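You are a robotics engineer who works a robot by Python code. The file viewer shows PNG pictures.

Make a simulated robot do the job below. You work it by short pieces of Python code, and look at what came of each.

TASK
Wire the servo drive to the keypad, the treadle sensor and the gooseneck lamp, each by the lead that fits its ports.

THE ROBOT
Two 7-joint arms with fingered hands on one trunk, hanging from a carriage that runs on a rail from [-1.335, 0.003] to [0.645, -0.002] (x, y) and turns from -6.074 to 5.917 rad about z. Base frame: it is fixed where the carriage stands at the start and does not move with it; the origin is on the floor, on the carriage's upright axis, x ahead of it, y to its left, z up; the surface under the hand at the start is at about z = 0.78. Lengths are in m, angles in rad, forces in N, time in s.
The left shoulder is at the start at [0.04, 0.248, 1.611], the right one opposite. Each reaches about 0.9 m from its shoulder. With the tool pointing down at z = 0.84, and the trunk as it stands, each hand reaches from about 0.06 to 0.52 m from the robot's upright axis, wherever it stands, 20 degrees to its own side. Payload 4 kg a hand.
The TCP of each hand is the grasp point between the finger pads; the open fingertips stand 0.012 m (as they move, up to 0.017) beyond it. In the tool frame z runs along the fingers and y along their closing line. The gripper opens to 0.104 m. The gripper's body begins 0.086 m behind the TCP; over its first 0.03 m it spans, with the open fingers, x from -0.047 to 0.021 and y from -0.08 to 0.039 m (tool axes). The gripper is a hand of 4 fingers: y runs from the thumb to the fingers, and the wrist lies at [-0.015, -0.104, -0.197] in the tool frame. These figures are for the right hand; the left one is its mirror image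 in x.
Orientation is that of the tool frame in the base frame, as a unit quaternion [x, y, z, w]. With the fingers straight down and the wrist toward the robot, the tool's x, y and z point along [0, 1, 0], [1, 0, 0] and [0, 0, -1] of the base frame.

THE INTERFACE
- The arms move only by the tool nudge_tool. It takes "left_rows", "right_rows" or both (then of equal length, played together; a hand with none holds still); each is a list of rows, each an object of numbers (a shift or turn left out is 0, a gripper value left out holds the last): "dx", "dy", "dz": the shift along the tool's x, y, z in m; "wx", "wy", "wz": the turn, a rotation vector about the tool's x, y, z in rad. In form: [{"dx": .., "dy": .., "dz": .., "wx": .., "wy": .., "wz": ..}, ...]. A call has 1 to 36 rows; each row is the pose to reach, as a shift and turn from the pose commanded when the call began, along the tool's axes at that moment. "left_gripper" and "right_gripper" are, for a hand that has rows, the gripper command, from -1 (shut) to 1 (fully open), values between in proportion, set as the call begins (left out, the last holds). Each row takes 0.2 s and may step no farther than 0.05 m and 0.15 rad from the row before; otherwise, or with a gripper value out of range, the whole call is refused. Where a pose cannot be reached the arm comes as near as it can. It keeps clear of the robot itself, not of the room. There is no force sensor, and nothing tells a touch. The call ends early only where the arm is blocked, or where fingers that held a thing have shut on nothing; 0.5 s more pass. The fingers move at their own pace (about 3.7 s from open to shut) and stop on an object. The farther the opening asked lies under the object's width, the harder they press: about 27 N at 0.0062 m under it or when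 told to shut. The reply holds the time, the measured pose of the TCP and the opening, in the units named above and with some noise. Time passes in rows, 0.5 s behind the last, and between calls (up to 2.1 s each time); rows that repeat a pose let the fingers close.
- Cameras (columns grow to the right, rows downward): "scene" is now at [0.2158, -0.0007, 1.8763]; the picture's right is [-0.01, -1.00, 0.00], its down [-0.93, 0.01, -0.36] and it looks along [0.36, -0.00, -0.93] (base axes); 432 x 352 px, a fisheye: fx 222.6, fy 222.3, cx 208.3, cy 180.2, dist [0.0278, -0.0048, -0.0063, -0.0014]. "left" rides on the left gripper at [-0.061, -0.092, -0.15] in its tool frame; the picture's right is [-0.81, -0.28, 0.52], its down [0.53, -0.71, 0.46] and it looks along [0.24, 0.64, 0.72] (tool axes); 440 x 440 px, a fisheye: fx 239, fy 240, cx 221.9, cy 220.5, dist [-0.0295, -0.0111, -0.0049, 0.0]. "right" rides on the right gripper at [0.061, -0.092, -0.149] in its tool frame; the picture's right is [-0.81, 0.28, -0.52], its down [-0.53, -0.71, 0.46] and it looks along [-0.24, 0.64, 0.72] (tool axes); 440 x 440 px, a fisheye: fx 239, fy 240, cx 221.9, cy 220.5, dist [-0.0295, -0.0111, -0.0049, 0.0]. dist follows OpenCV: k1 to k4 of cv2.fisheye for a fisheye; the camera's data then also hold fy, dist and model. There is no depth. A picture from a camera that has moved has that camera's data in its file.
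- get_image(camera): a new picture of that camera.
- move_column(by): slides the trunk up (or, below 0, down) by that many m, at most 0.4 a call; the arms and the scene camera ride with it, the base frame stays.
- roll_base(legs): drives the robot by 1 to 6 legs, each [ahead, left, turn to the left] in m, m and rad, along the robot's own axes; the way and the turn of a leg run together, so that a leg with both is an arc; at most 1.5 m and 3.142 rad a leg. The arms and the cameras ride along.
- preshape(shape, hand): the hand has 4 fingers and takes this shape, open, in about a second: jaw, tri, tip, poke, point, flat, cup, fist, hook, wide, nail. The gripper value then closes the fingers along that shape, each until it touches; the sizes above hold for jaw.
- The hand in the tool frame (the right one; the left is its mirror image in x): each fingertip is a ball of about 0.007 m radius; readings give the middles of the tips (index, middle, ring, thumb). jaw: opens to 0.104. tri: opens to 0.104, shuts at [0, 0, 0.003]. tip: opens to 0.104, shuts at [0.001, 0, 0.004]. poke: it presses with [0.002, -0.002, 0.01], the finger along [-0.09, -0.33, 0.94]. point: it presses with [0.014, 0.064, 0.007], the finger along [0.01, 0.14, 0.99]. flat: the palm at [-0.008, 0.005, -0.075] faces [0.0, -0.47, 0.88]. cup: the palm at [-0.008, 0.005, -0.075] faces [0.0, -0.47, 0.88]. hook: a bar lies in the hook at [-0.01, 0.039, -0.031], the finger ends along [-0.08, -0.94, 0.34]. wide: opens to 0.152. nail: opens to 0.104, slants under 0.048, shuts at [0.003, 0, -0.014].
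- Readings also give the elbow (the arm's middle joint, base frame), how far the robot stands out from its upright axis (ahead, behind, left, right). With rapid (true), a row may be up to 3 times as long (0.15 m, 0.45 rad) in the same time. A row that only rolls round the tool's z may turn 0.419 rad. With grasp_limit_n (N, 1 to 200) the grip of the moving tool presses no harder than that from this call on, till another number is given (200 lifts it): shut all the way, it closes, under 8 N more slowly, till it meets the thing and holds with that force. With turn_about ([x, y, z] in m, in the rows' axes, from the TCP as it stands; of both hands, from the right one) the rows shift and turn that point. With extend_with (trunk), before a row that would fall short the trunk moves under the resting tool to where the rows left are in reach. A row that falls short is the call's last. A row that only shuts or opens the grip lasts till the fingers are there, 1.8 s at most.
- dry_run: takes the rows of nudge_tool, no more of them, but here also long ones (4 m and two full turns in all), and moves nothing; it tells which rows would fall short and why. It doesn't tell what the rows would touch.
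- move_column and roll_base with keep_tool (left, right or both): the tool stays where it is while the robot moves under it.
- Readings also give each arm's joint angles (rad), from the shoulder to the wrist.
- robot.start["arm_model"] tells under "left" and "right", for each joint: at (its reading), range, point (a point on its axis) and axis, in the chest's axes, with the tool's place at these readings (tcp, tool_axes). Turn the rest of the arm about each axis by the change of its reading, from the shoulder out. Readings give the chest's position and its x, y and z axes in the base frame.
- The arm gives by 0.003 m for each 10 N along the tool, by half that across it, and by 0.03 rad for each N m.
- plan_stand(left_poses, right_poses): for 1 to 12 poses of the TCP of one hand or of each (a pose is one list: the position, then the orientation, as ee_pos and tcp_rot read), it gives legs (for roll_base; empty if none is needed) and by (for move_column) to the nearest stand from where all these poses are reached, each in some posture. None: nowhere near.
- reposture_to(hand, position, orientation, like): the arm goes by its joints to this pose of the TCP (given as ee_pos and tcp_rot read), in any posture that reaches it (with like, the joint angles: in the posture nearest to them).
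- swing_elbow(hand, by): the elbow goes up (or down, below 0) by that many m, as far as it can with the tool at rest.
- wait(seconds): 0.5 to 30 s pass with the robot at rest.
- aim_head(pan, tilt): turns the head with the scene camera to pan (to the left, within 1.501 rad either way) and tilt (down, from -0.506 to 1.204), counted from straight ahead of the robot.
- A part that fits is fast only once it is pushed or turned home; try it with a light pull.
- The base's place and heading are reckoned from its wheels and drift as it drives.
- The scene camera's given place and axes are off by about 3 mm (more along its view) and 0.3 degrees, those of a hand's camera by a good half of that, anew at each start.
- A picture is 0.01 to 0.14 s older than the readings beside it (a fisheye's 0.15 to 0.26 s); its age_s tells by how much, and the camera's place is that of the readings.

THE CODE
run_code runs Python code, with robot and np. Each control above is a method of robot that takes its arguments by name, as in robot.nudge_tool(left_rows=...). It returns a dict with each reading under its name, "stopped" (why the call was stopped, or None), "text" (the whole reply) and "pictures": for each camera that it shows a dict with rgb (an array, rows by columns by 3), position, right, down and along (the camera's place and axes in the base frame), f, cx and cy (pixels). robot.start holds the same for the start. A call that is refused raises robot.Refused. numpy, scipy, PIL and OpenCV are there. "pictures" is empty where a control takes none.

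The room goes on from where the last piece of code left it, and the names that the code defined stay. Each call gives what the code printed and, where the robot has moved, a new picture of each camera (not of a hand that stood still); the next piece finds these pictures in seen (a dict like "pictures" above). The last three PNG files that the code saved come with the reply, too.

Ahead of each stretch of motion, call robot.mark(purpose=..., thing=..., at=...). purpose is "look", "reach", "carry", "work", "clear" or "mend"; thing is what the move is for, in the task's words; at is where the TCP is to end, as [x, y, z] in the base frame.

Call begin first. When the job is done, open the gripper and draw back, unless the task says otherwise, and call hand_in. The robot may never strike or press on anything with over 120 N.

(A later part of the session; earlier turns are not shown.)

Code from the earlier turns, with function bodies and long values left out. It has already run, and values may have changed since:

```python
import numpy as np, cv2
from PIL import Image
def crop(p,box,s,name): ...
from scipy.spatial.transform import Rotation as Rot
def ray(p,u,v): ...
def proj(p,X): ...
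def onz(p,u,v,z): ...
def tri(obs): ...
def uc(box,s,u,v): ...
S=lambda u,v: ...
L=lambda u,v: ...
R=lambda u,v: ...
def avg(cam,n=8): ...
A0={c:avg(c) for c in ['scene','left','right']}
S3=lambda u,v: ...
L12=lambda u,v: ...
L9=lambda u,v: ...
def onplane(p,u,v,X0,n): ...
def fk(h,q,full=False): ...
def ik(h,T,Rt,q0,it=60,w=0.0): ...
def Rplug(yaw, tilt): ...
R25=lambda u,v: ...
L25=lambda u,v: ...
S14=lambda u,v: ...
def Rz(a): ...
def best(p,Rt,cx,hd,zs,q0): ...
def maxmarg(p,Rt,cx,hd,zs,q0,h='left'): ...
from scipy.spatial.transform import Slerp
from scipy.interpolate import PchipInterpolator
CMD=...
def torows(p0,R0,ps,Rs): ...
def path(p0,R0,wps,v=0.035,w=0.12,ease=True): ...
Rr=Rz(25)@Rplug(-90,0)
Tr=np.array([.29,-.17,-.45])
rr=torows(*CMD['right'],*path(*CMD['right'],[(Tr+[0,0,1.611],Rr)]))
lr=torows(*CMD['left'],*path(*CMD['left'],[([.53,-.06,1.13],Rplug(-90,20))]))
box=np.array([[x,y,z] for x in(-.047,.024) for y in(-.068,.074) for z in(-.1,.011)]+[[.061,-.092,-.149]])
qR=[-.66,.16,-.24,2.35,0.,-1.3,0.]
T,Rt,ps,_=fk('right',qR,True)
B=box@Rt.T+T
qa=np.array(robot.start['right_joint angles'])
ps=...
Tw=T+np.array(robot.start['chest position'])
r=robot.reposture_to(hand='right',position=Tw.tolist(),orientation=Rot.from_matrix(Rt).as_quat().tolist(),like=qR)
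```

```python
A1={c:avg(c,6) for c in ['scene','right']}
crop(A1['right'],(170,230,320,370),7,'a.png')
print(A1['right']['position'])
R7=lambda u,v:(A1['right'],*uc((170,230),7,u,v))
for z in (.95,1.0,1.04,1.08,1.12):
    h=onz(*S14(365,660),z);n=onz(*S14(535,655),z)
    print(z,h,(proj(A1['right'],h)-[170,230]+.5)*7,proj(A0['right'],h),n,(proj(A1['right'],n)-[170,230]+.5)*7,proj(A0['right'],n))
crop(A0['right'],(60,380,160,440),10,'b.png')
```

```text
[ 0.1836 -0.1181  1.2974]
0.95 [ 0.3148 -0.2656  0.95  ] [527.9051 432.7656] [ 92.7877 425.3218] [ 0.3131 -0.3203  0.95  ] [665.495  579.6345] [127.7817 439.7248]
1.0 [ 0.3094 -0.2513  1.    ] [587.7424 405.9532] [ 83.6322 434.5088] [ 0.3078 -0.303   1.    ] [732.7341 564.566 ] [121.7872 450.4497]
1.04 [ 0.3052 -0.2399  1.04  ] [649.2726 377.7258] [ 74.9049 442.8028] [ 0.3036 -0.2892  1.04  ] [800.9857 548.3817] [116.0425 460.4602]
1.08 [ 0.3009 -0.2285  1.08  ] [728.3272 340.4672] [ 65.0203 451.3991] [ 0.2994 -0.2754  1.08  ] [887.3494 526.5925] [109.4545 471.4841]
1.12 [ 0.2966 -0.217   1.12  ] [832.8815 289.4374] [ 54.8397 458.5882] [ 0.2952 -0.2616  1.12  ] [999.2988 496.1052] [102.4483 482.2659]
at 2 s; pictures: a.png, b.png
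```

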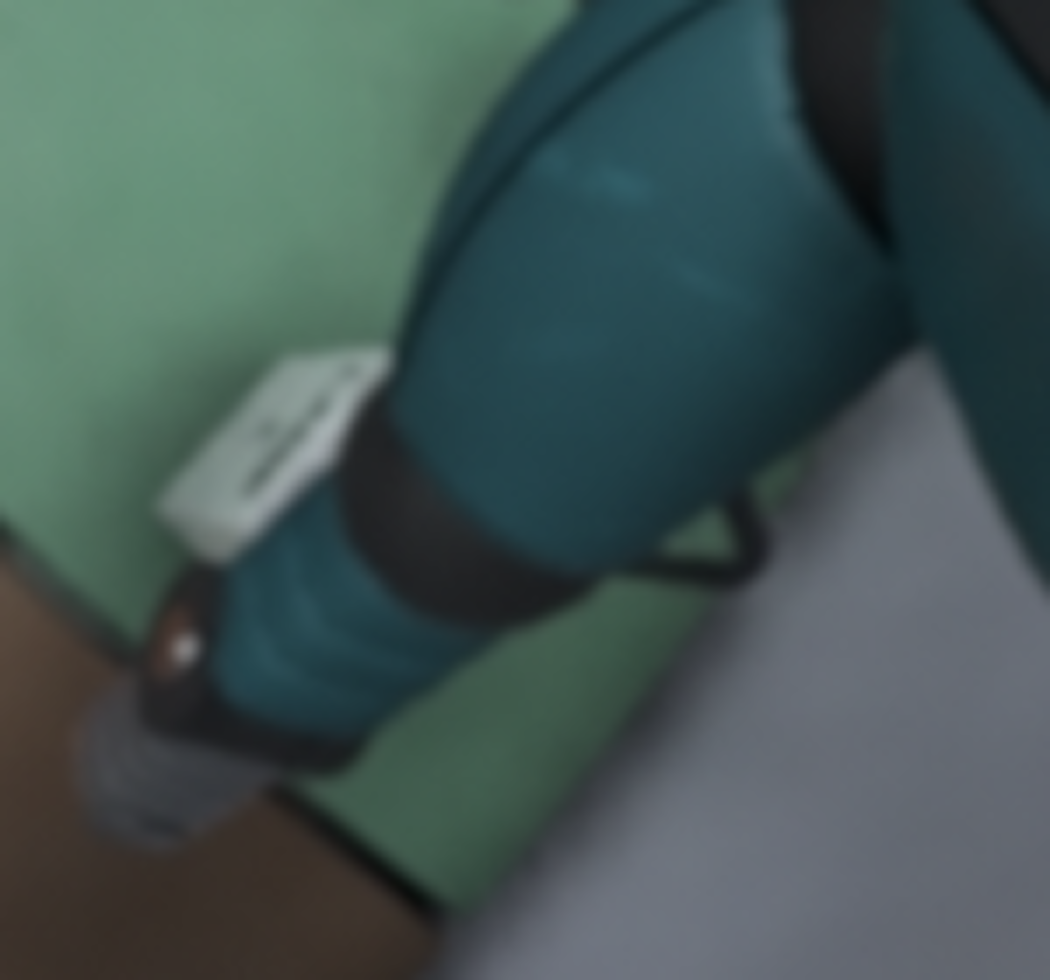

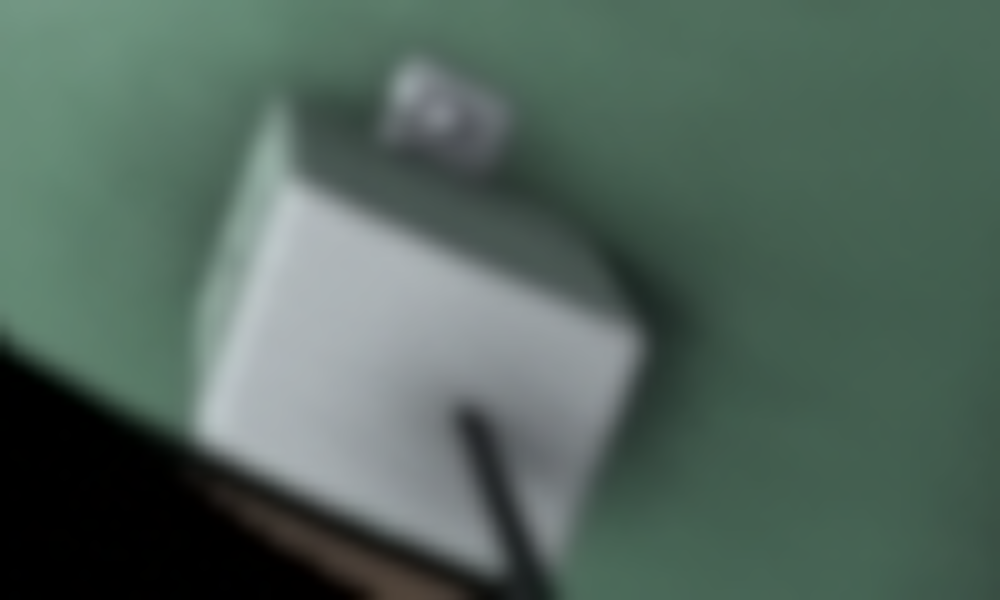

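```python
LOG=[]
def st(r,h='left'):
    global LAST
    LAST=r;LOG.append({k:v for k,v in r.items() if k!='pictures'})
    print('t',r['t'],'stopped',r['stopped'],'pos',r[h+'_ee_pos'],'rot',r[h+'_tcp_rot'],'open',r[h+'_opening'])
    print(' q',r[h+'_joint angles'],'elbow',r[h+'_elbow'],'chest',r['chest position'],r['robot x, y, heading'])
    print(' tips',np.array(r[h+'_fingertips']).tolist())
def go(wps,h='left',v=.035,w=.12,grip=None,hold=0,dry=False,ease=True,**kw):
    p0,R0=CMD[h];ps,Rs=path(p0,R0,wps,v,w,ease)
    rows=torows(p0,R0,ps,Rs);rows+=[rows[-1]]*hold
    d=robot.dry_run(**{h+'_rows':rows})['text']
    if dry or not d.startswith('every row'):
        print(len(rows),'rows',d);return None
    if grip is not None: kw[h+'_gripper']=float(grip)
    r=robot.nudge_tool(**{h+'_rows':rows},**kw)
    CMD[h]=(ps[-1],Rs[-1]);st(r,h)
    e=np.array(r[h+'_ee_pos'])-ps[-1];print(' err mm',(e*1e3).round(1),'rot',(Rot.from_quat(r[h+'_tcp_rot'])*Rot.from_matrix(Rs[-1]).inv()).as_rotvec())
    if r['stopped'] or np.linalg.norm(e)>.006: print(r['text']);sync(r,h)
    return r
def sync(r,h='left'):
    CMD[h]=(np.array(r[h+'_ee_pos'],float),Rot.from_quat(r[h+'_tcp_rot']).as_matrix())
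sync(r,'right')
robot.mark(purpose='reach',thing='treadle sensor lead (yellow), first plug',at=[.79,-.112,.792])
r=robot.preshape(shape='tip',hand='left');st(r)
def gv(o): return 2*o/.104-1
r=go([([.53,-.10,1.13],Rplug(-90,25))],grip=gv(.032),v=.03)
```

```text
t 3.0 stopped None pos [0.4937, 0.0993, 1.1572] rot [0.707, 0.707, 0.001, 0.0] open 0.1031
 q [0.145, 0.291, -0.607, 1.862, -0.07, -1.295, 0.682] elbow [0.1099, 0.3271, 1.3001] chest [0.0006, -0.0002, 1.6107] [-0.0003, 0.0001, -0.0]
 tips [[-0.0008, 0.0579, 0.0029], [0.0093, -0.0028, -0.046], [0.0249, -0.008, -0.0494], [-0.0003, -0.0593, 0.0024]]
t 5.2 stopped None pos [0.5326, -0.0994, 1.1296] rot [0.69, 0.69, -0.155, 0.153] open 0.0313
 q [0.38, 0.072, -0.852, 1.41, 0.063, -0.895, 1.058] elbow [0.1823, 0.2477, 1.3152] chest [0.0006, -0.0002, 1.6109] [-0.0003, 0.0001, -0.0]
 tips [[0.0, 0.0228, 0.0037], [0.0095, -0.0034, -0.0468], [0.0259, -0.0074, -0.0556], [0.0004, -0.0238, 0.0029]]
 err mm [ 2.6  0.6 -0.4] rot [-0.0028  0.0028 -0.0006]
at 5 s; pictures: scene, left
```

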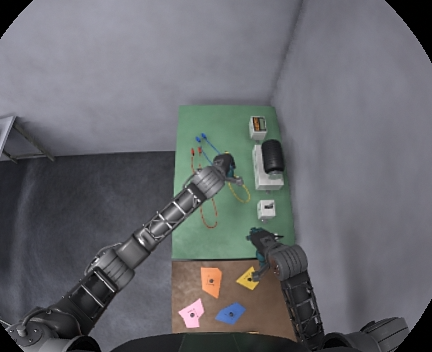

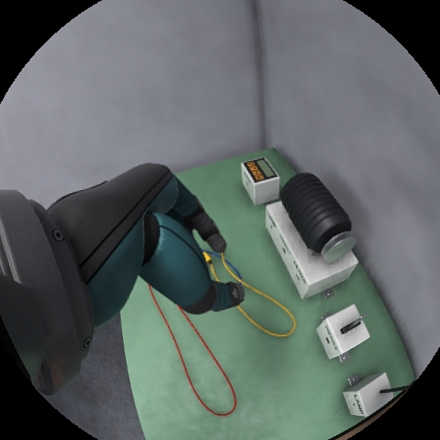

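```python
A2={c:avg(c,6) for c in ['left']}
r=robot.roll_base(legs=[[0,0,-np.pi/2]],keep_tool='left');print(r['text']);st(r)
if not r['stopped'] and abs(r['robot x, y, heading'][2]+np.pi/2)<.05:
    r=robot.roll_base(legs=[[0,.17,0]]);print(r['text']);st(r)
sync(r);sync(r,'right')
```

```text
t: 18.1
left_ee_pos: [0.5317, -0.103, 1.1294]
left_tcp_rot: [0.693, 0.688, -0.155, 0.151]
left_opening: 0.0314
left_shape: tip
left_fingertips: [[0.0, 0.0228, 0.0037], [0.0095, -0.0034, -0.0468], [0.0259, -0.0074, -0.0556], [0.0004, -0.0238, 0.0029]]
left_joint angles: [-1.168, -0.089, 0.623, 2.215, -0.026, -0.567, 1.539]
left_elbow: [0.2401, 0.2459, 1.4597]
right_ee_pos: [-0.1625, -0.2443, 1.1259]
right_tcp_rot: [0.981, 0.14, -0.008, -0.136]
right_opening: 0.1037
right_shape: jaw
right_fingertips: [[0.0065, 0.0587, 0.0025], [-0.0113, 0.0585, 0.004], [-0.0284, 0.0588, 0.0002], [0.0001, -0.0592, 0.0019]]
right_joint angles: [-0.654, 0.173, -0.246, 2.349, 0.0, -1.3, 0.012]
right_elbow: [-0.2947, 0.1339, 1.3405]
trunk travel left (down, up): [-0.733, 0.03]
robot x, y, heading: [-0.0011, 0.0025, -1.574]
stands out: [0.332, 0.328, 0.58, 0.359]
chest position: [0.0006, -0.0001, 1.611]
chest axes: [[-0.0064, -1.0, -0.0001], [1.0, -0.0064, 0.0001], [-0.0001, -0.0001, 1.0]]
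head pan, tilt: [-0.012, 1.201]
t 18.1 stopped None pos [0.5317, -0.103, 1.1294] rot [0.693, 0.688, -0.155, 0.151] open 0.0314
 q [-1.168, -0.089, 0.623, 2.215, -0.026, -0.567, 1.539] elbow [0.2401, 0.2459, 1.4597] chest [0.0006, -0.0001, 1.611] [-0.0011, 0.0025, -1.574]
 tips [[0.0, 0.0228, 0.0037], [0.0095, -0.0034, -0.0468], [0.0259, -0.0074, -0.0556], [0.0004, -0.0238, 0.0029]]
t: 19.8
left_ee_pos: [0.6994, -0.1021, 1.1305]
left_tcp_rot: [0.692, 0.688, -0.155, 0.15]
left_opening: 0.0314
left_shape: tip
left_fingertips: [[0.0, 0.0228, 0.0037], [0.0095, -0.0034, -0.0468], [0.0259, -0.0074, -0.0556], [0.0004, -0.0238, 0.0029]]
left_joint angles: [-1.168, -0.089, 0.623, 2.215, -0.026, -0.567, 1.539]
left_elbow: [0.4102, 0.2486, 1.4609]
right_ee_pos: [0.0057, -0.2452, 1.1276]
right_tcp_rot: [0.981, 0.14, -0.009, -0.136]
right_opening: 0.1037
right_shape: jaw
right_fingertips: [[0.0065, 0.0587, 0.0025], [-0.0113, 0.0585, 0.004], [-0.0284, 0.0588, 0.0002], [0.0001, -0.0592, 0.0019]]
right_joint angles: [-0.654, 0.173, -0.246, 2.349, 0.0, -1.3, 0.012]
right_elbow: [-0.1243, 0.1313, 1.3382]
trunk travel left (down, up): [-0.733, 0.03]
robot x, y, heading: [0.1725, 0.0008, -1.574]
stands out: [0.332, 0.328, 0.58, 0.359]
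chest position: [0.1695, 0.0007, 1.6123]
chest axes: [[-0.0051, -1.0, -0.0001], [1.0, -0.0051, 0.0], [0.0, -0.0001, 1.0]]
head pan, tilt: [-0.012, 1.201]
t 19.8 stopped None pos [0.6994, -0.1021, 1.1305] rot [0.692, 0.688, -0.155, 0.15] open 0.0314
 q [-1.168, -0.089, 0.623, 2.215, -0.026, -0.567, 1.539] elbow [0.4102, 0.2486, 1.4609] chest [0.1695, 0.0007, 1.6123] [0.1725, 0.0008, -1.574]
 tips [[0.0, 0.0228, 0.0037], [0.0095, -0.0034, -0.0468], [0.0259, -0.0074, -0.0556], [0.0004, -0.0238, 0.0029]]
at 20 s; pictures: scene, right, left
```

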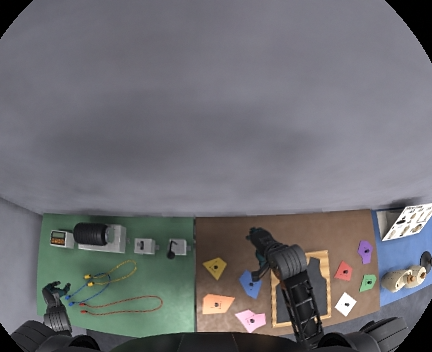

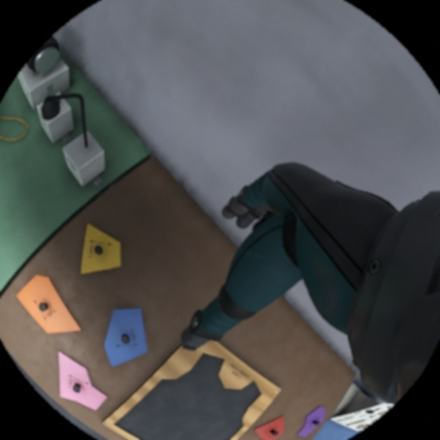

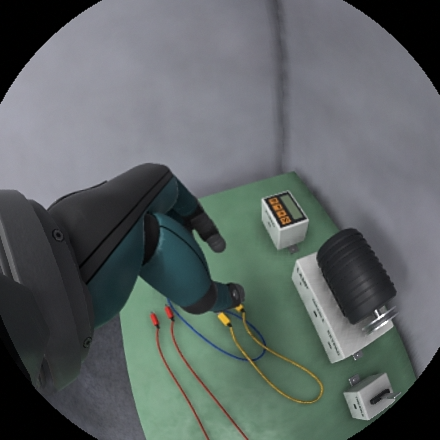

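```python
A3={c:avg(c,6) for c in ['left','right','scene']}
r=robot.move_column(by=-0.21);st(r);sync(r);sync(r,'right')
A4={c:avg(c,8) for c in ['left','right','scene']}
crop(A4['left'],(140,120,440,440),3.5,'a.png')
crop(A4['scene'],(0,200,220,352),5,'b.png')
crop(A4['right'],(0,0,220,220),4,'c.png')
```

```text
t 22.7 stopped None pos [0.6999, -0.1024, 0.9205] rot [0.693, 0.688, -0.154, 0.15] open 0.0314
 q [-1.169, -0.089, 0.625, 2.22, -0.026, -0.569, 1.538] elbow [0.4095, 0.2452, 1.2492] chest [0.1707, -0.0005, 1.4001] [0.168, 0.0015, -1.573]
 tips [[0.0, 0.0228, 0.0037], [0.0095, -0.0034, -0.0468], [0.0259, -0.0074, -0.0556], [0.0004, -0.0238, 0.0029]]
at 23 s; pictures: scene, right, left, a.png, b.png, c.png
```

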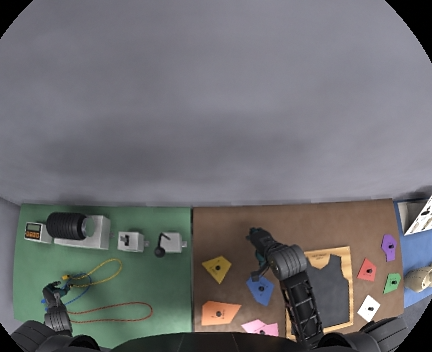

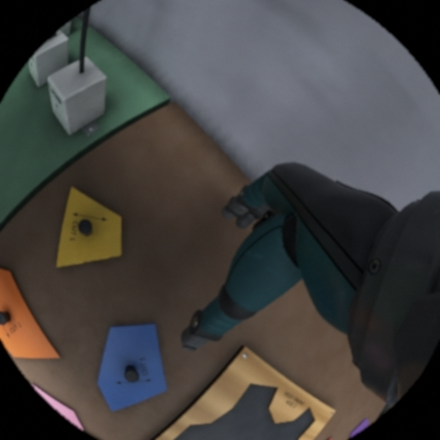

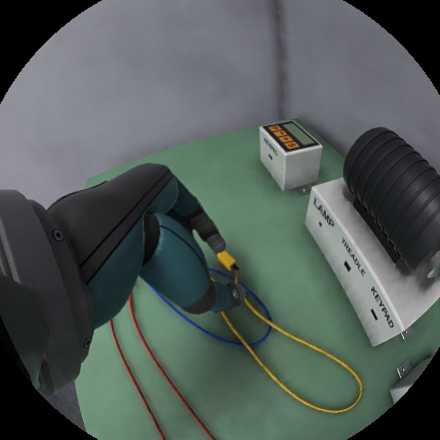

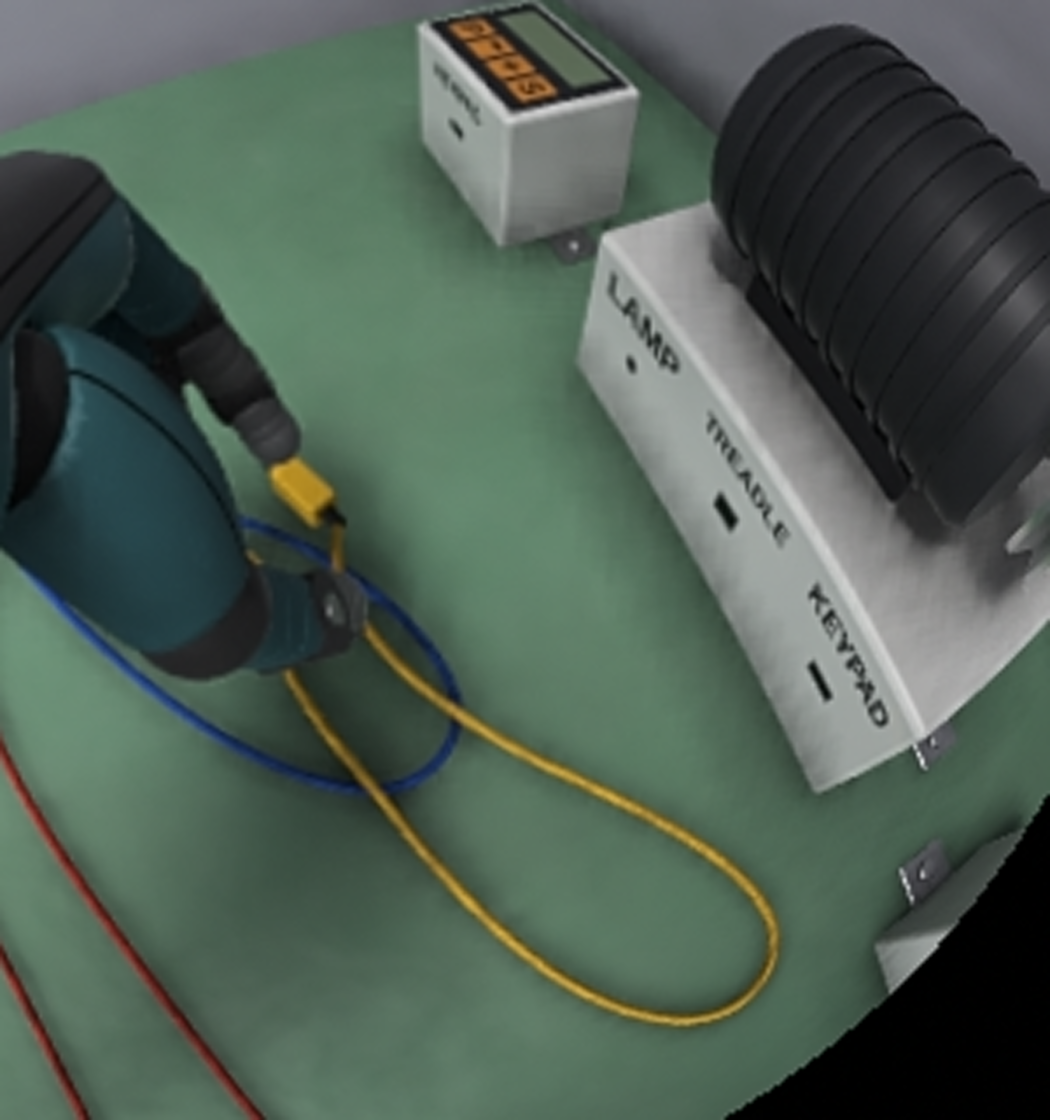

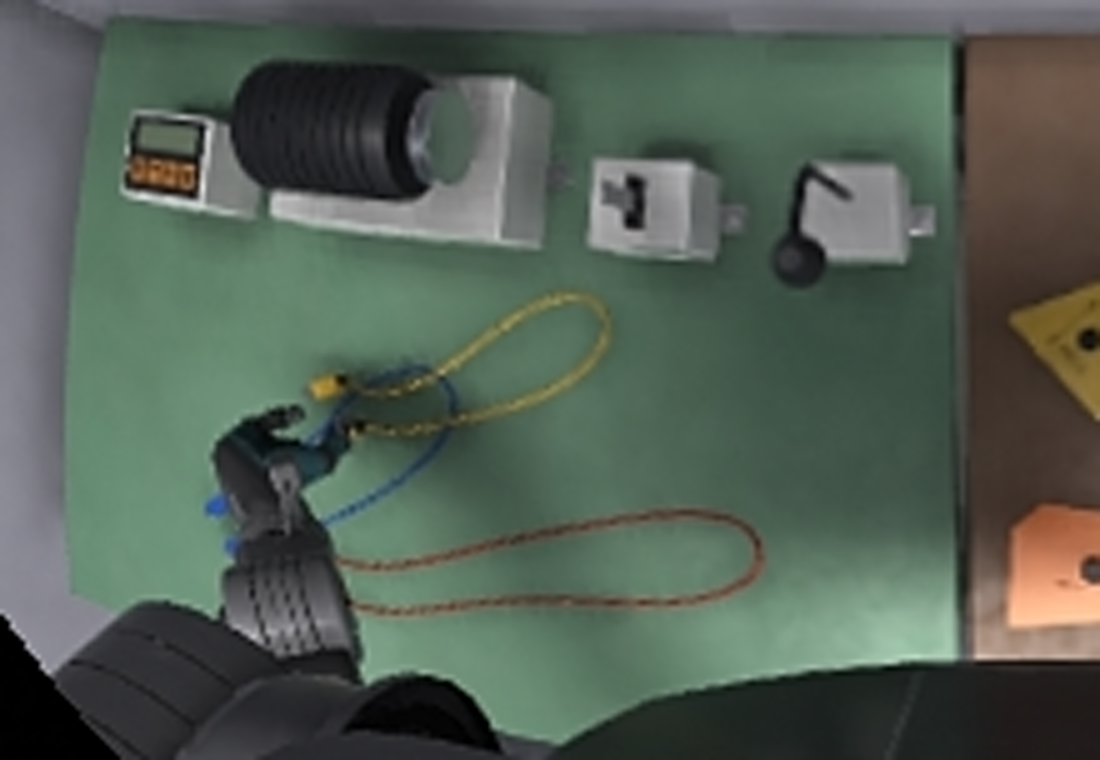

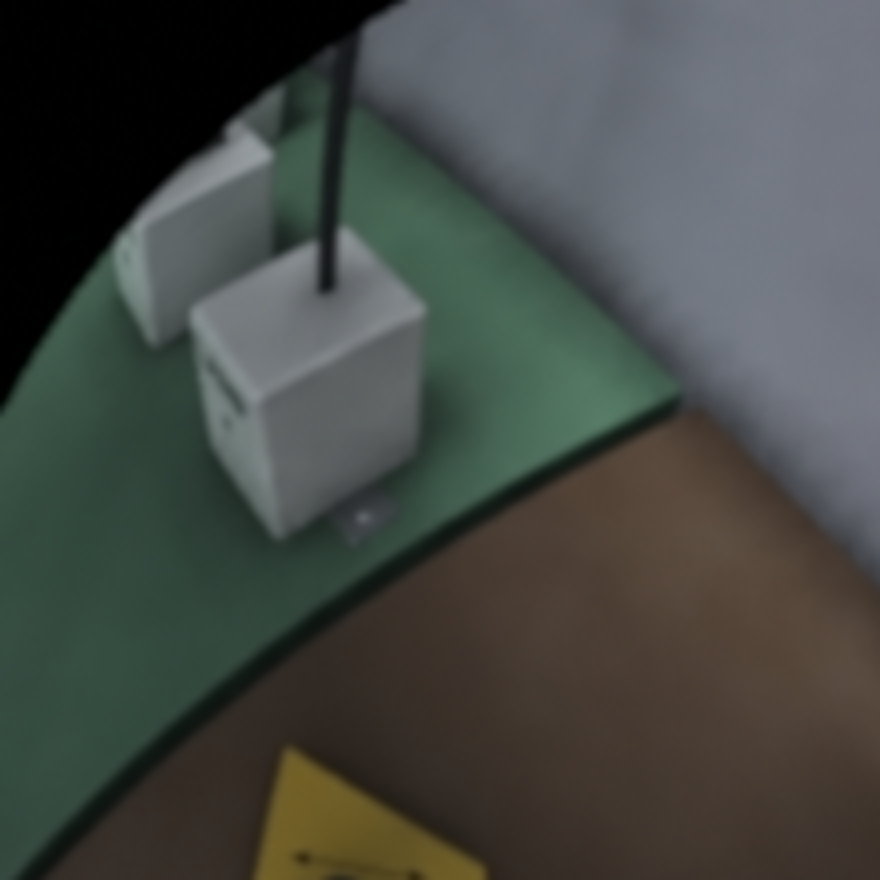

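```python
def blob(p,uv,rad=7,fr=.25):
    g=p.get('f32',p['rgb'].astype(np.float32)).mean(2);u,v=np.round(uv).astype(int)
    w=g[v-rad:v+rad+1,u-rad:u+rad+1];bg=np.median(w)
    d=np.clip(bg-w,0,None);Y,X=np.mgrid[-rad:rad+1,-rad:rad+1]
    c=np.unravel_index(np.argmax(d*np.exp(-(X**2+Y**2)/18)),d.shape)
    n,lab=cv2.connectedComponents((d>fr*d[c]).astype(np.uint8))
    m=cv2.dilate((lab==lab[c]).astype(np.uint8),np.ones((3,3),np.uint8))*d
    return np.array([u+(m*X).sum()/m.sum(),v+(m*Y).sum()/m.sum()])
l4=lambda u,v:np.array(uc((140,120),3.5,u,v))
for nm,a,b in [('dL',(521,540),(631,365)),('dT',(687,688),(726,511)),('dK',(861,863),(819,681)),('key',(188,276),(457,129))]:
    ua=blob(A0['left'],L9(*a)[1:],4);ub=blob(A4['left'],l4(*b))
    print(nm,ua,ub,*tri([(A0['left'],*ua),(A4['left'],*ub)]))
print('corner',*tri([L9(935,1045),(A4['left'],*l4(820,793))]),*tri([L9(308,432),(A4['left'],*l4(500,247))]))
print('lamp head',*tri([S14(365,660),(A4['scene'],*uc((0,200),5,799,259)),(A3['right'],51,106)]))
# motor silhouette rays: fit a circle in y,z
obs=[(A4['scene'],*uc((0,200),5,330,62)),(A4['scene'],*uc((0,200),5,330,195)),S(617,370),S(731,350),R(545,375),R(680,430),L9(800,115),L9(700,470)]
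from scipy.optimize import least_squares
def f(x):
    o_=[]
    for ob in obs:
        o,d=ray(*ob);d=d[1:]/np.linalg.norm(d[1:]);w=x[:2]-o[1:];o_.append(abs(w[0]*d[1]-w[1]*d[0])-x[2])
    return o_
s=least_squares(f,[-.33,.92,.05]);print('motor',s.x,s.fun)
print(A4['left']['position'],A4['left']['position_sd'])
for tl in (20,25,30):
    Rt=Rplug(24,tl);print(tl,np.array([.79,-.112,.793])+Rt@[.015,-.104,-.197],np.array([.79,-.112,.793])+Rt@[-.061,-.092,-.15])
go([([.775,-.118,.86],Rplug(24,25)),([.787,-.113,.795],Rplug(24,25))],dry=True)
go([([.775,-.118,.86],Rplug(24,25)),([.787,-.113,.795],Rplug(24,25)),([.775,-.118,.86],Rplug(24,25)),([.698,-.17,.83],Rplug(-90,25)),([.698,-.24,.82],Rplug(-90,25))],dry=True,v=.1,w=.3)
```

```text
dL [367.5023 144.4742] [319.8916 223.7295] [ 0.7624 -0.2451  0.8344] [np.float64(0.0005391808845099648), np.float64(0.0005391808845102281)]
dT [385.954  160.9789] [346.9027 265.8384] [ 0.6958 -0.2521  0.8232] [np.float64(0.0007021164369691623), np.float64(0.0007021164369692704)]
dK [405.2221 180.2981] [373.7691 314.1963] [ 0.6223 -0.2539  0.8201] [np.float64(0.0007807950068869897), np.float64(0.0007807950068869006)]
key [330.4082 115.4254] [270.014  156.5158] [ 0.9857 -0.2734  0.7875] [np.float64(0.0005518563696418471), np.float64(0.0005518563696414648)]
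corner [ 0.5827 -0.2549  0.7806] [np.float64(5.217165404734473e-05), np.float64(5.2171654047260476e-05)] [ 0.8421 -0.2256  0.8337] [np.float64(0.0014518700031652622), np.float64(0.0014518700031651288)]
lamp head [ 0.3065 -0.2462  1.0312] [np.float64(0.003599528260355054), np.float64(0.0010726562359388648), np.float64(0.002612297855191847)]
motor [-0.331   0.9015  0.0521] [ 0.0008  0.0003 -0.0013 -0.004  -0.0027 -0.0002  0.0036  0.0035]
[ 0.6103 -0.0948  1.0824] [0. 0. 0.]
20 [ 0.7579 -0.2401  0.973 ] [ 0.8329 -0.1936  0.9548]
25 [ 0.7438 -0.2464  0.9652] [ 0.82   -0.1993  0.9547]
30 [ 0.7304 -0.2524  0.9561] [ 0.8072 -0.2051  0.9534]
20 rows every row is in reach
left fingertips at the last pose, as now bent (base frame): [[0.779, -0.092, 0.791], [0.763, -0.128, 0.834], [0.748, -0.138, 0.834], [0.798, -0.135, 0.792]]
17 rows every row is in reach
left fingertips at the last pose, as now bent (base frame): [[0.721, -0.242, 0.817], [0.694, -0.212, 0.859], [0.691, -0.195, 0.859], [0.674, -0.242, 0.817]]
at 23 s; pictures: scene
```

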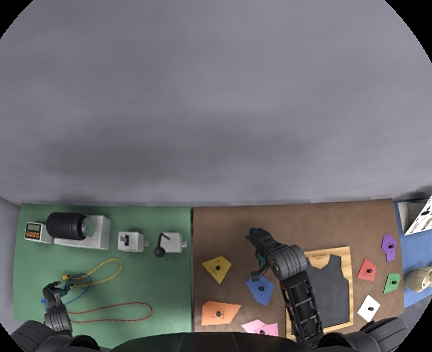

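```python
def ov(p,box,s,curves=(),pts=(),name=None,gain=1.):
    x0,y0,x1,y1=box;im=p.get('f32',p['rgb'].astype(np.float32))
    c=np.clip(cv2.resize(im[y0:y1,x0:x1],None,fx=s,fy=s,interpolation=cv2.INTER_CUBIC)*gain,0,255).astype(np.uint8).copy()
    T=lambda X:np.round(((proj(p,X)-[x0,y0]+.5)*s-.5)*16).astype(np.int32)
    for cu in curves: cv2.polylines(c,[T(np.array(cu))],False,(255,0,255),1,cv2.LINE_AA,4)
    for X in pts: cv2.circle(c,tuple(int(a) for a in T(X)),48,(0,255,255),1,cv2.LINE_AA,4)
    if name: Image.fromarray(c).save(name)
    return c
def circ(c,n,r):
    n=np.array(n,float);n/=np.linalg.norm(n);a=np.cross(n,[.3,.5,.8]);a/=np.linalg.norm(a);b=np.cross(n,a);t=np.linspace(0,2*np.pi,50)[:,None]
    return np.array(c)+r*(a*np.cos(t)+b*np.sin(t))
def hcat(ims,name):
    H=max(i.shape[0] for i in ims);Image.fromarray(np.concatenate([np.pad(i,((0,H-i.shape[0]),(0,4),(0,0))) for i in ims],1)).save(name)
cv=[circ([x,-.329,.912],[1,0,0],.049) for x in(.62,.78)]
hcat([ov(A4['left'],(300,110,440,300),3,cv),ov(A3['left'],(290,215,420,370),3.5,cv),ov(A0['left'],(350,80,440,200),4.5,cv)],'a.png')
hcat([ov(A2['left'],(260,160,370,300),4,cv),ov(A1['scene'],(245,130,295,200),8,cv),ov(A4['scene'],(40,200,115,260),6,cv)],'b.png')
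def armw(rr,h='left'):
    T,Rt,ps,axs=fk(h,rr[h+'_joint angles'],True);C=np.array(rr['chest axes']).T;return ps@C.T+rr['chest position'],axs@C.T
ims=[]
for pic,rr,h,bx in [(A0['scene'],robot.start,'left',(125,150,205,230)),(A0['scene'],robot.start,'right',(270,135,350,215)),(A4['scene'],LAST,'right',(235,220,315,300))]:
    ps,axs=armw(rr,h);ims.append(ov(pic,bx,5.5,[circ(ps[5]+s*axs[5],axs[5],.04) for s in(-.035,.035)],[ps[5]]))
hcat(ims,'c.png')
```

```text
at 23 s; pictures: a.png, b.png, c.png
```

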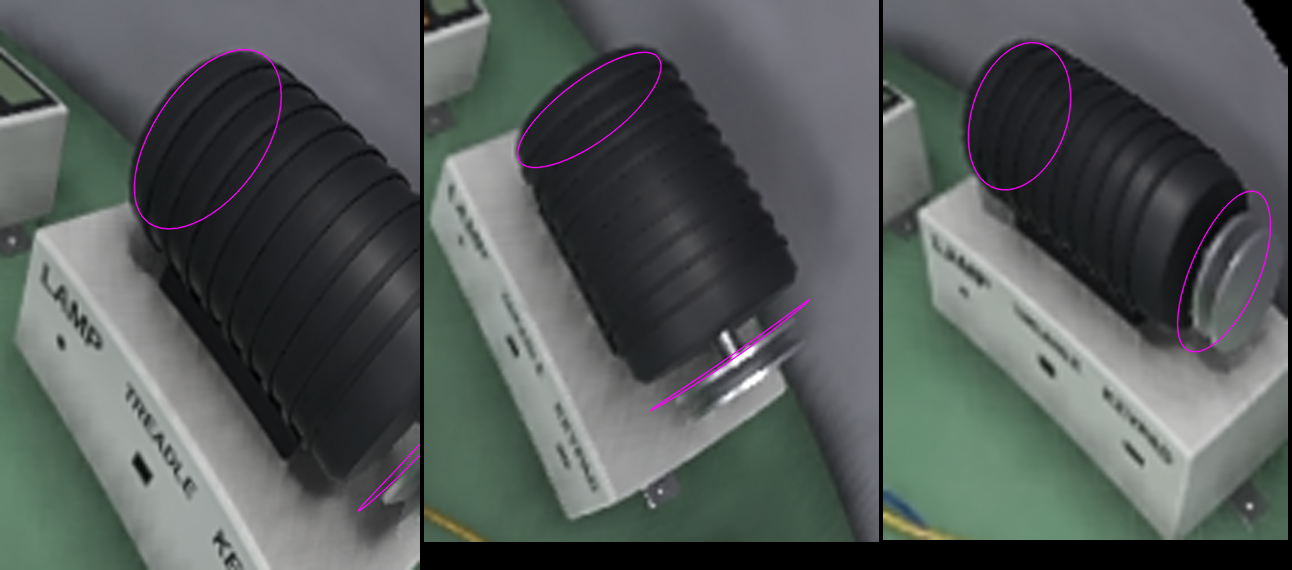

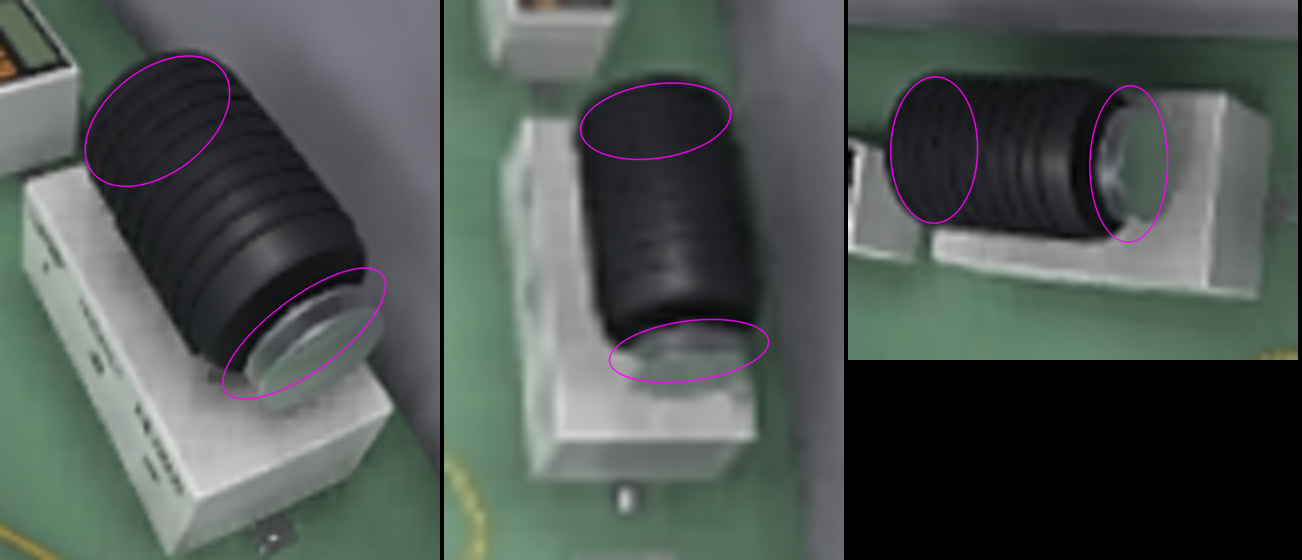

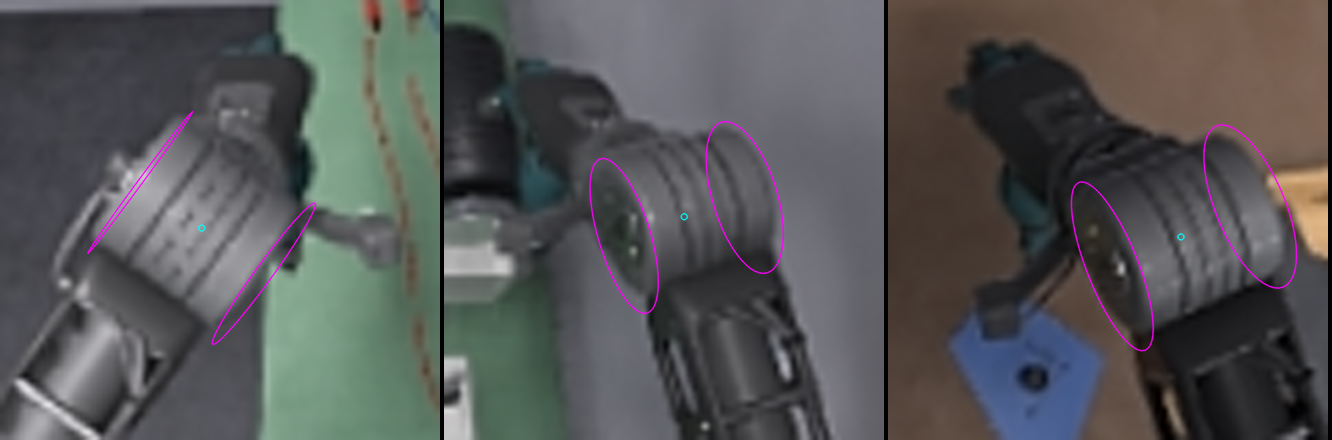

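```python
r=go([([.787,-.114,.848],Rplug(24,16))],w=.13)
H1=avg('left',8)
crop(H1,(150,170,330,350),6,'a.png')
```

```text
t 26.6 stopped None pos [0.7877, -0.1155, 0.8496] rot [-0.209, 0.968, 0.031, 0.134] open 0.0314
 q [-0.131, 0.171, 0.873, 1.461, -0.314, -1.984, 2.688] elbow [0.4955, -0.0195, 1.0862] chest [0.1704, -0.0001, 1.4024] [0.168, 0.0015, -1.573]
 tips [[0.0, 0.0228, 0.0037], [0.0095, -0.0034, -0.0468], [0.0259, -0.0074, -0.0556], [0.0004, -0.0238, 0.0029]]
 err mm [ 0.7 -1.5  1.6] rot [0.0023 0.0046 0.007 ]
at 27 s; pictures: scene, left, a.png
```

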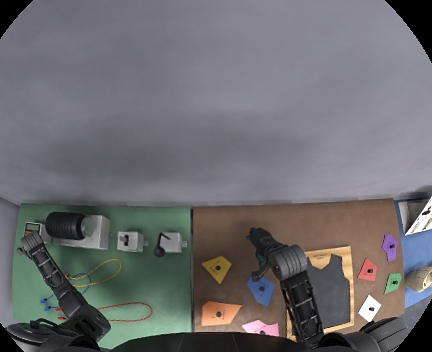

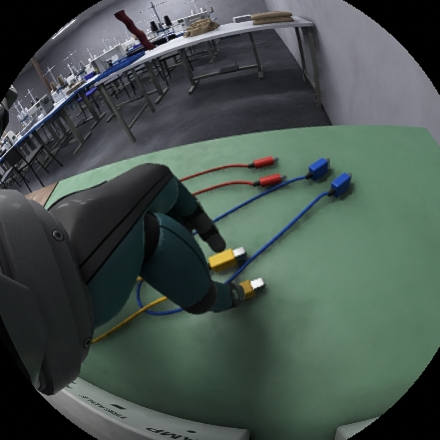

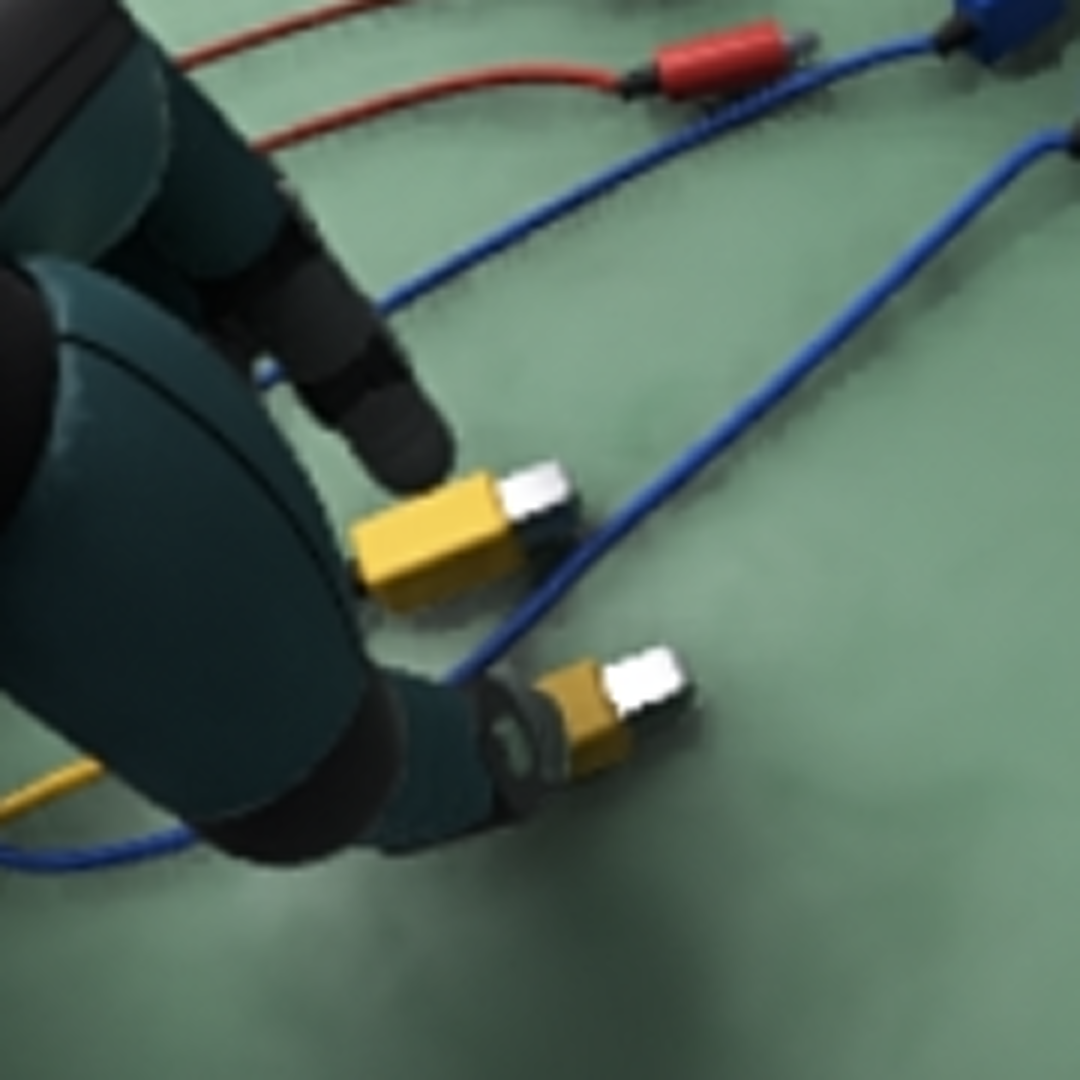

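```python
ov(H1,(200,235,280,305),14,name='a.png',gain=1.3)
ov(H1,(245,145,365,210),11,name='b.png',gain=1.3)
def rect(p,X0,ex,ey,rx,ry,res=.0001,gain=1.,grid=.005):
    xs=np.arange(rx[0],rx[1],res);ys=np.arange(ry[1],ry[0],-res)
    G=np.array(X0)+xs[None,:,None]*np.array(ex)+ys[:,None,None]*np.array(ey)
    uv=proj(p,G).astype(np.float32);im=p.get('f32',p['rgb'].astype(np.float32))
    c=np.clip(cv2.remap(im,uv[...,0],uv[...,1],cv2.INTER_CUBIC)*gain,0,255).astype(np.uint8).copy()
    if grid:
        for x in np.arange(np.ceil(rx[0]/grid),rx[1]/grid):
            for y in np.arange(np.ceil(ry[0]/grid),ry[1]/grid):
                cv2.circle(c,(int(round((x*grid-rx[0])/res)),int(round((ry[1]-y*grid)/res))),3 if x==0 and y==0 else 1,(255,0,255),-1)
    return c
hcat([rect(A4['left'],[x,-.2547,.8195],[-1,0,0],[0,0,1],(-.016,.016),(-.016,.016)) for x in(.946,.774,.698,.6225)],'c.png')
```

```text
at 27 s; pictures: a.png, b.png, c.png
```

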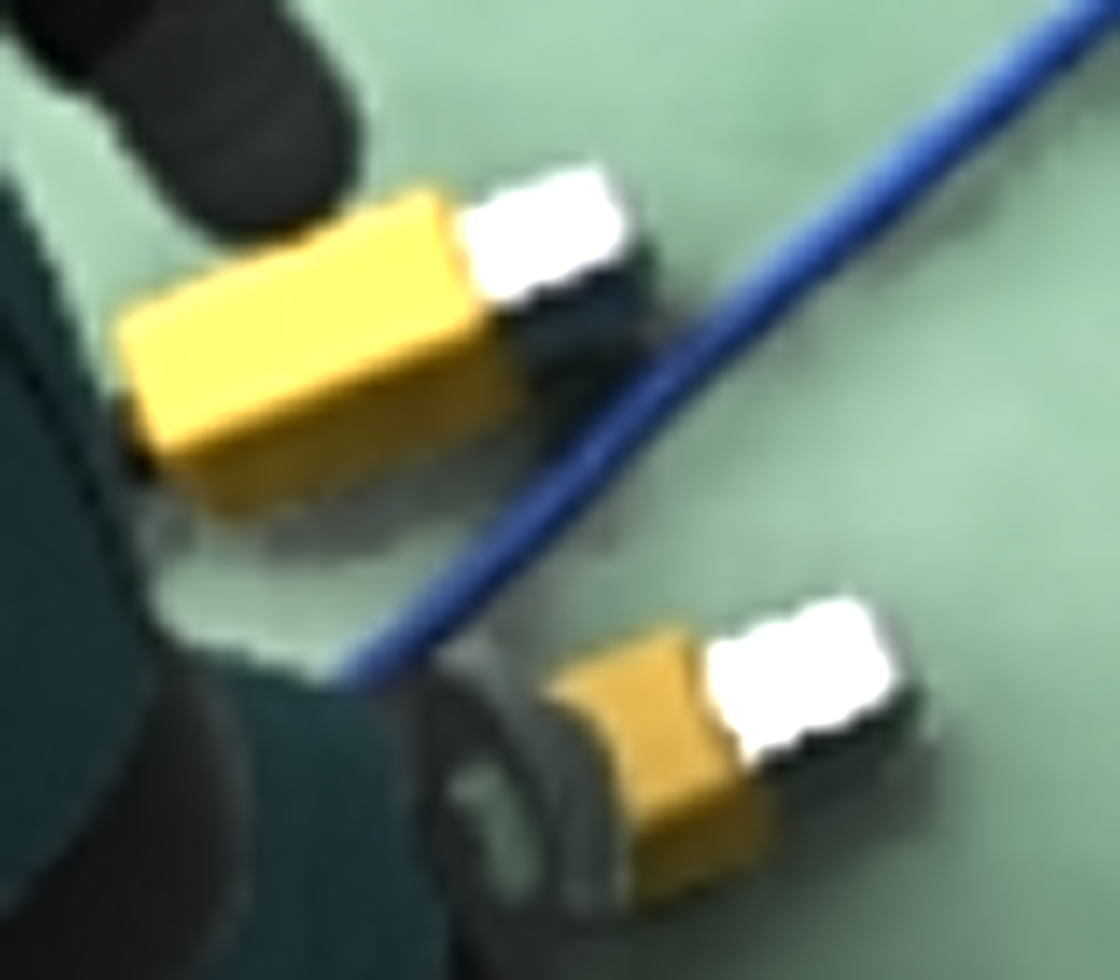

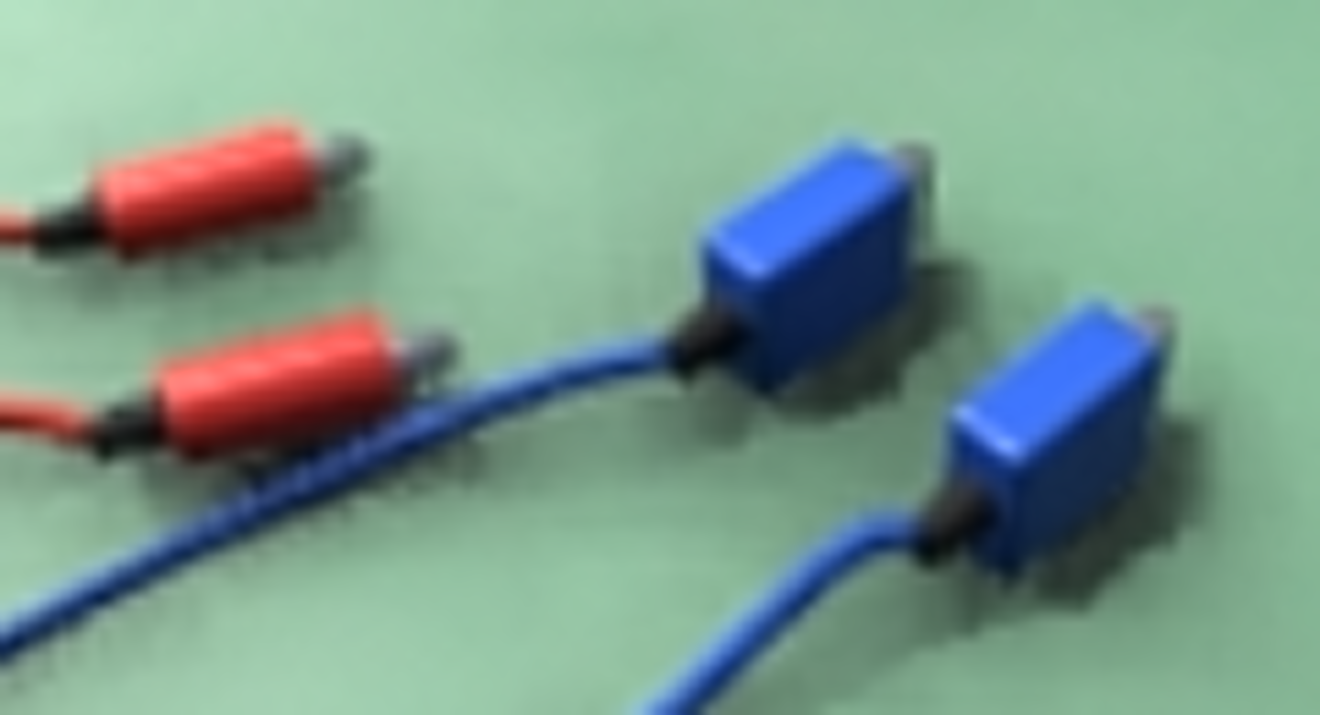

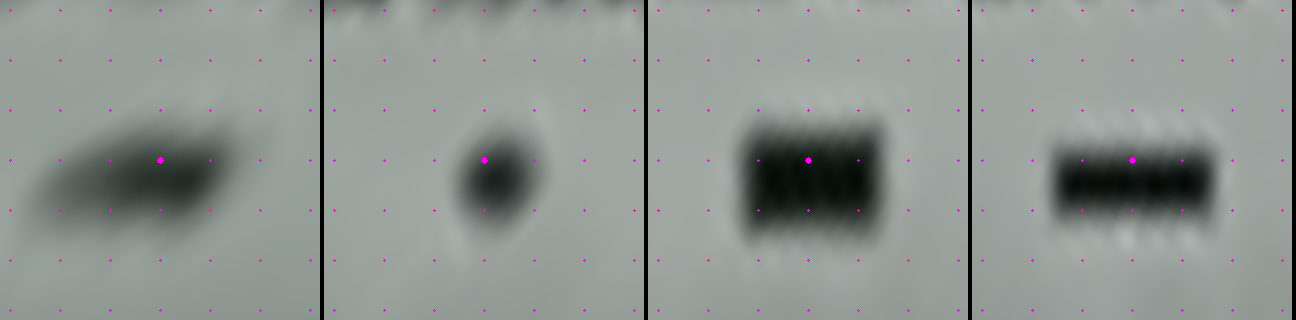

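```python
h14=lambda u,v:np.array(uc((200,235),14,u,v));h11=lambda u,v:np.array(uc((245,145),11,u,v))
# plug frame: origin centre of body's front face, X forward, Y left, Z up
def corner(d,key):
    Lb,W,Hh,l,w,h=d;t,a,b,c=key
    return np.array([-Lb*(a=='r'),b*W/2,c*Hh/2]) if t=='B' else np.array([l*(a=='f'),b*w/2,c*h/2])
def fitbox(obs,poses0,d0,zt=.78):
    names=list(poses0)
    def f(x):
        o=[]
        for nm,pic,key,uv in obs:
            i=6+3*names.index(nm)
            X=np.array([x[i],x[i+1],zt+x[2]/2])+Rz(x[i+2])@corner(x[:6],key)
            o+=list(proj(pic,X)-uv)
        return np.r_[o,(x[:6]-d0)*20]
    s=least_squares(f,np.r_[d0,np.ravel(list(poses0.values()))],x_scale=np.r_[[.001]*6,[.001,.001,1]*len(names)])
    print('dims mm',(s.x[:6]*1e3).round(1),s.x[6:].reshape(-1,3),'rms',np.sqrt(np.mean(s.fun**2)));return s.x
oy=[('y2',H1,k,h14(*uv)) for k,uv in {('B','r',1,1):(113,325),('B','f',1,1):(440,183),('B','f',-1,1):(490,315),('B','r',-1,1):(162,458),('B','r',-1,-1):(222,530),('B','f',-1,-1):(528,405),('T','r',1,1):(460,215),('T','f',1,1):(603,160),('T','f',-1,1):(635,243),('T','r',-1,1):(495,305),('T','f',-1,-1):(655,325),('T','r',-1,-1):(535,378)}.items()]
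oy+=[('y1',H1,k,h14(*uv)) for k,uv in {('B','f',1,1):(683,622),('B','f',-1,1):(745,775),('B','f',-1,-1):(775,845),('T','r',1,1):(700,652),('T','f',1,1):(862,592),('T','f',-1,1):(903,685),('T','r',-1,1):(748,760)}.items()]
for zt in(.777,.78): xy=fitbox(oy,{'y1':[.803,-.107,24],'y2':[.78,-.07,24]},np.array([.028,.014,.016,.012,.009,.012]),zt)
ob=[('b2',H1,k,h11(*uv)) for k,uv in {('B','r',1,1):(700,243),('B','f',1,1):(848,135),('B','f',-1,1):(915,172),('B','r',-1,1):(757,278),('B','r',-1,-1):(765,395),('B','f',-1,-1):(905,282)}.items()]
ob+=[('b1',H1,k,h11(*uv)) for k,uv in {('B','r',1,1):(950,415),('B','f',1,1):(1095,297),('B','f',-1,1):(1163,340),('B','r',-1,1):(1015,458),('B','r',-1,-1):(1008,578),('B','f',-1,-1):(1143,452)}.items()]
xb=fitbox(ob,{'b1':[.92,.02,33],'b2':[.9,.055,33]},np.array([.028,.01,.02,.012,.005,.014]))
print(tri([(H1,*h14(113,325)),L12(880,440)]),tri([(H1,*h11(275,383)),L12(327,527)]),tri([(H1,*h11(207,190)),L12(205,642)]))
```

```text
dims mm [27.4 12.6 15.1 12.   8.6 12.1] [[ 0.7975 -0.1071 24.2883]
 [ 0.7754 -0.0707 24.4833]] rms 0.29932743803380985
dims mm [27.1 12.4 14.9 11.8  8.5 11.9] [[ 0.7981 -0.1082 24.2883]
 [ 0.7762 -0.0723 24.4833]] rms 0.2993511055303716
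dims mm [28.  10.  18.6 12.   5.  14. ] [[ 0.9159  0.0292 39.933 ]
 [ 0.891   0.0606 39.76  ]] rms 0.18557185416480806
(array([ 0.7488, -0.0736,  0.792 ]), [np.float64(0.003247147090499301), np.float64(0.003247147090499301)]) (array([0.8146, 0.0409, 0.7888]), [np.float64(0.0025674872720556348), np.float64(0.0025674872720556543)]) (array([0.8058, 0.0788, 0.7888]), [np.float64(0.0026048163854171433), np.float64(0.002604816385417321)])
at 27 s; pictures: none, as the robot has not moved
```

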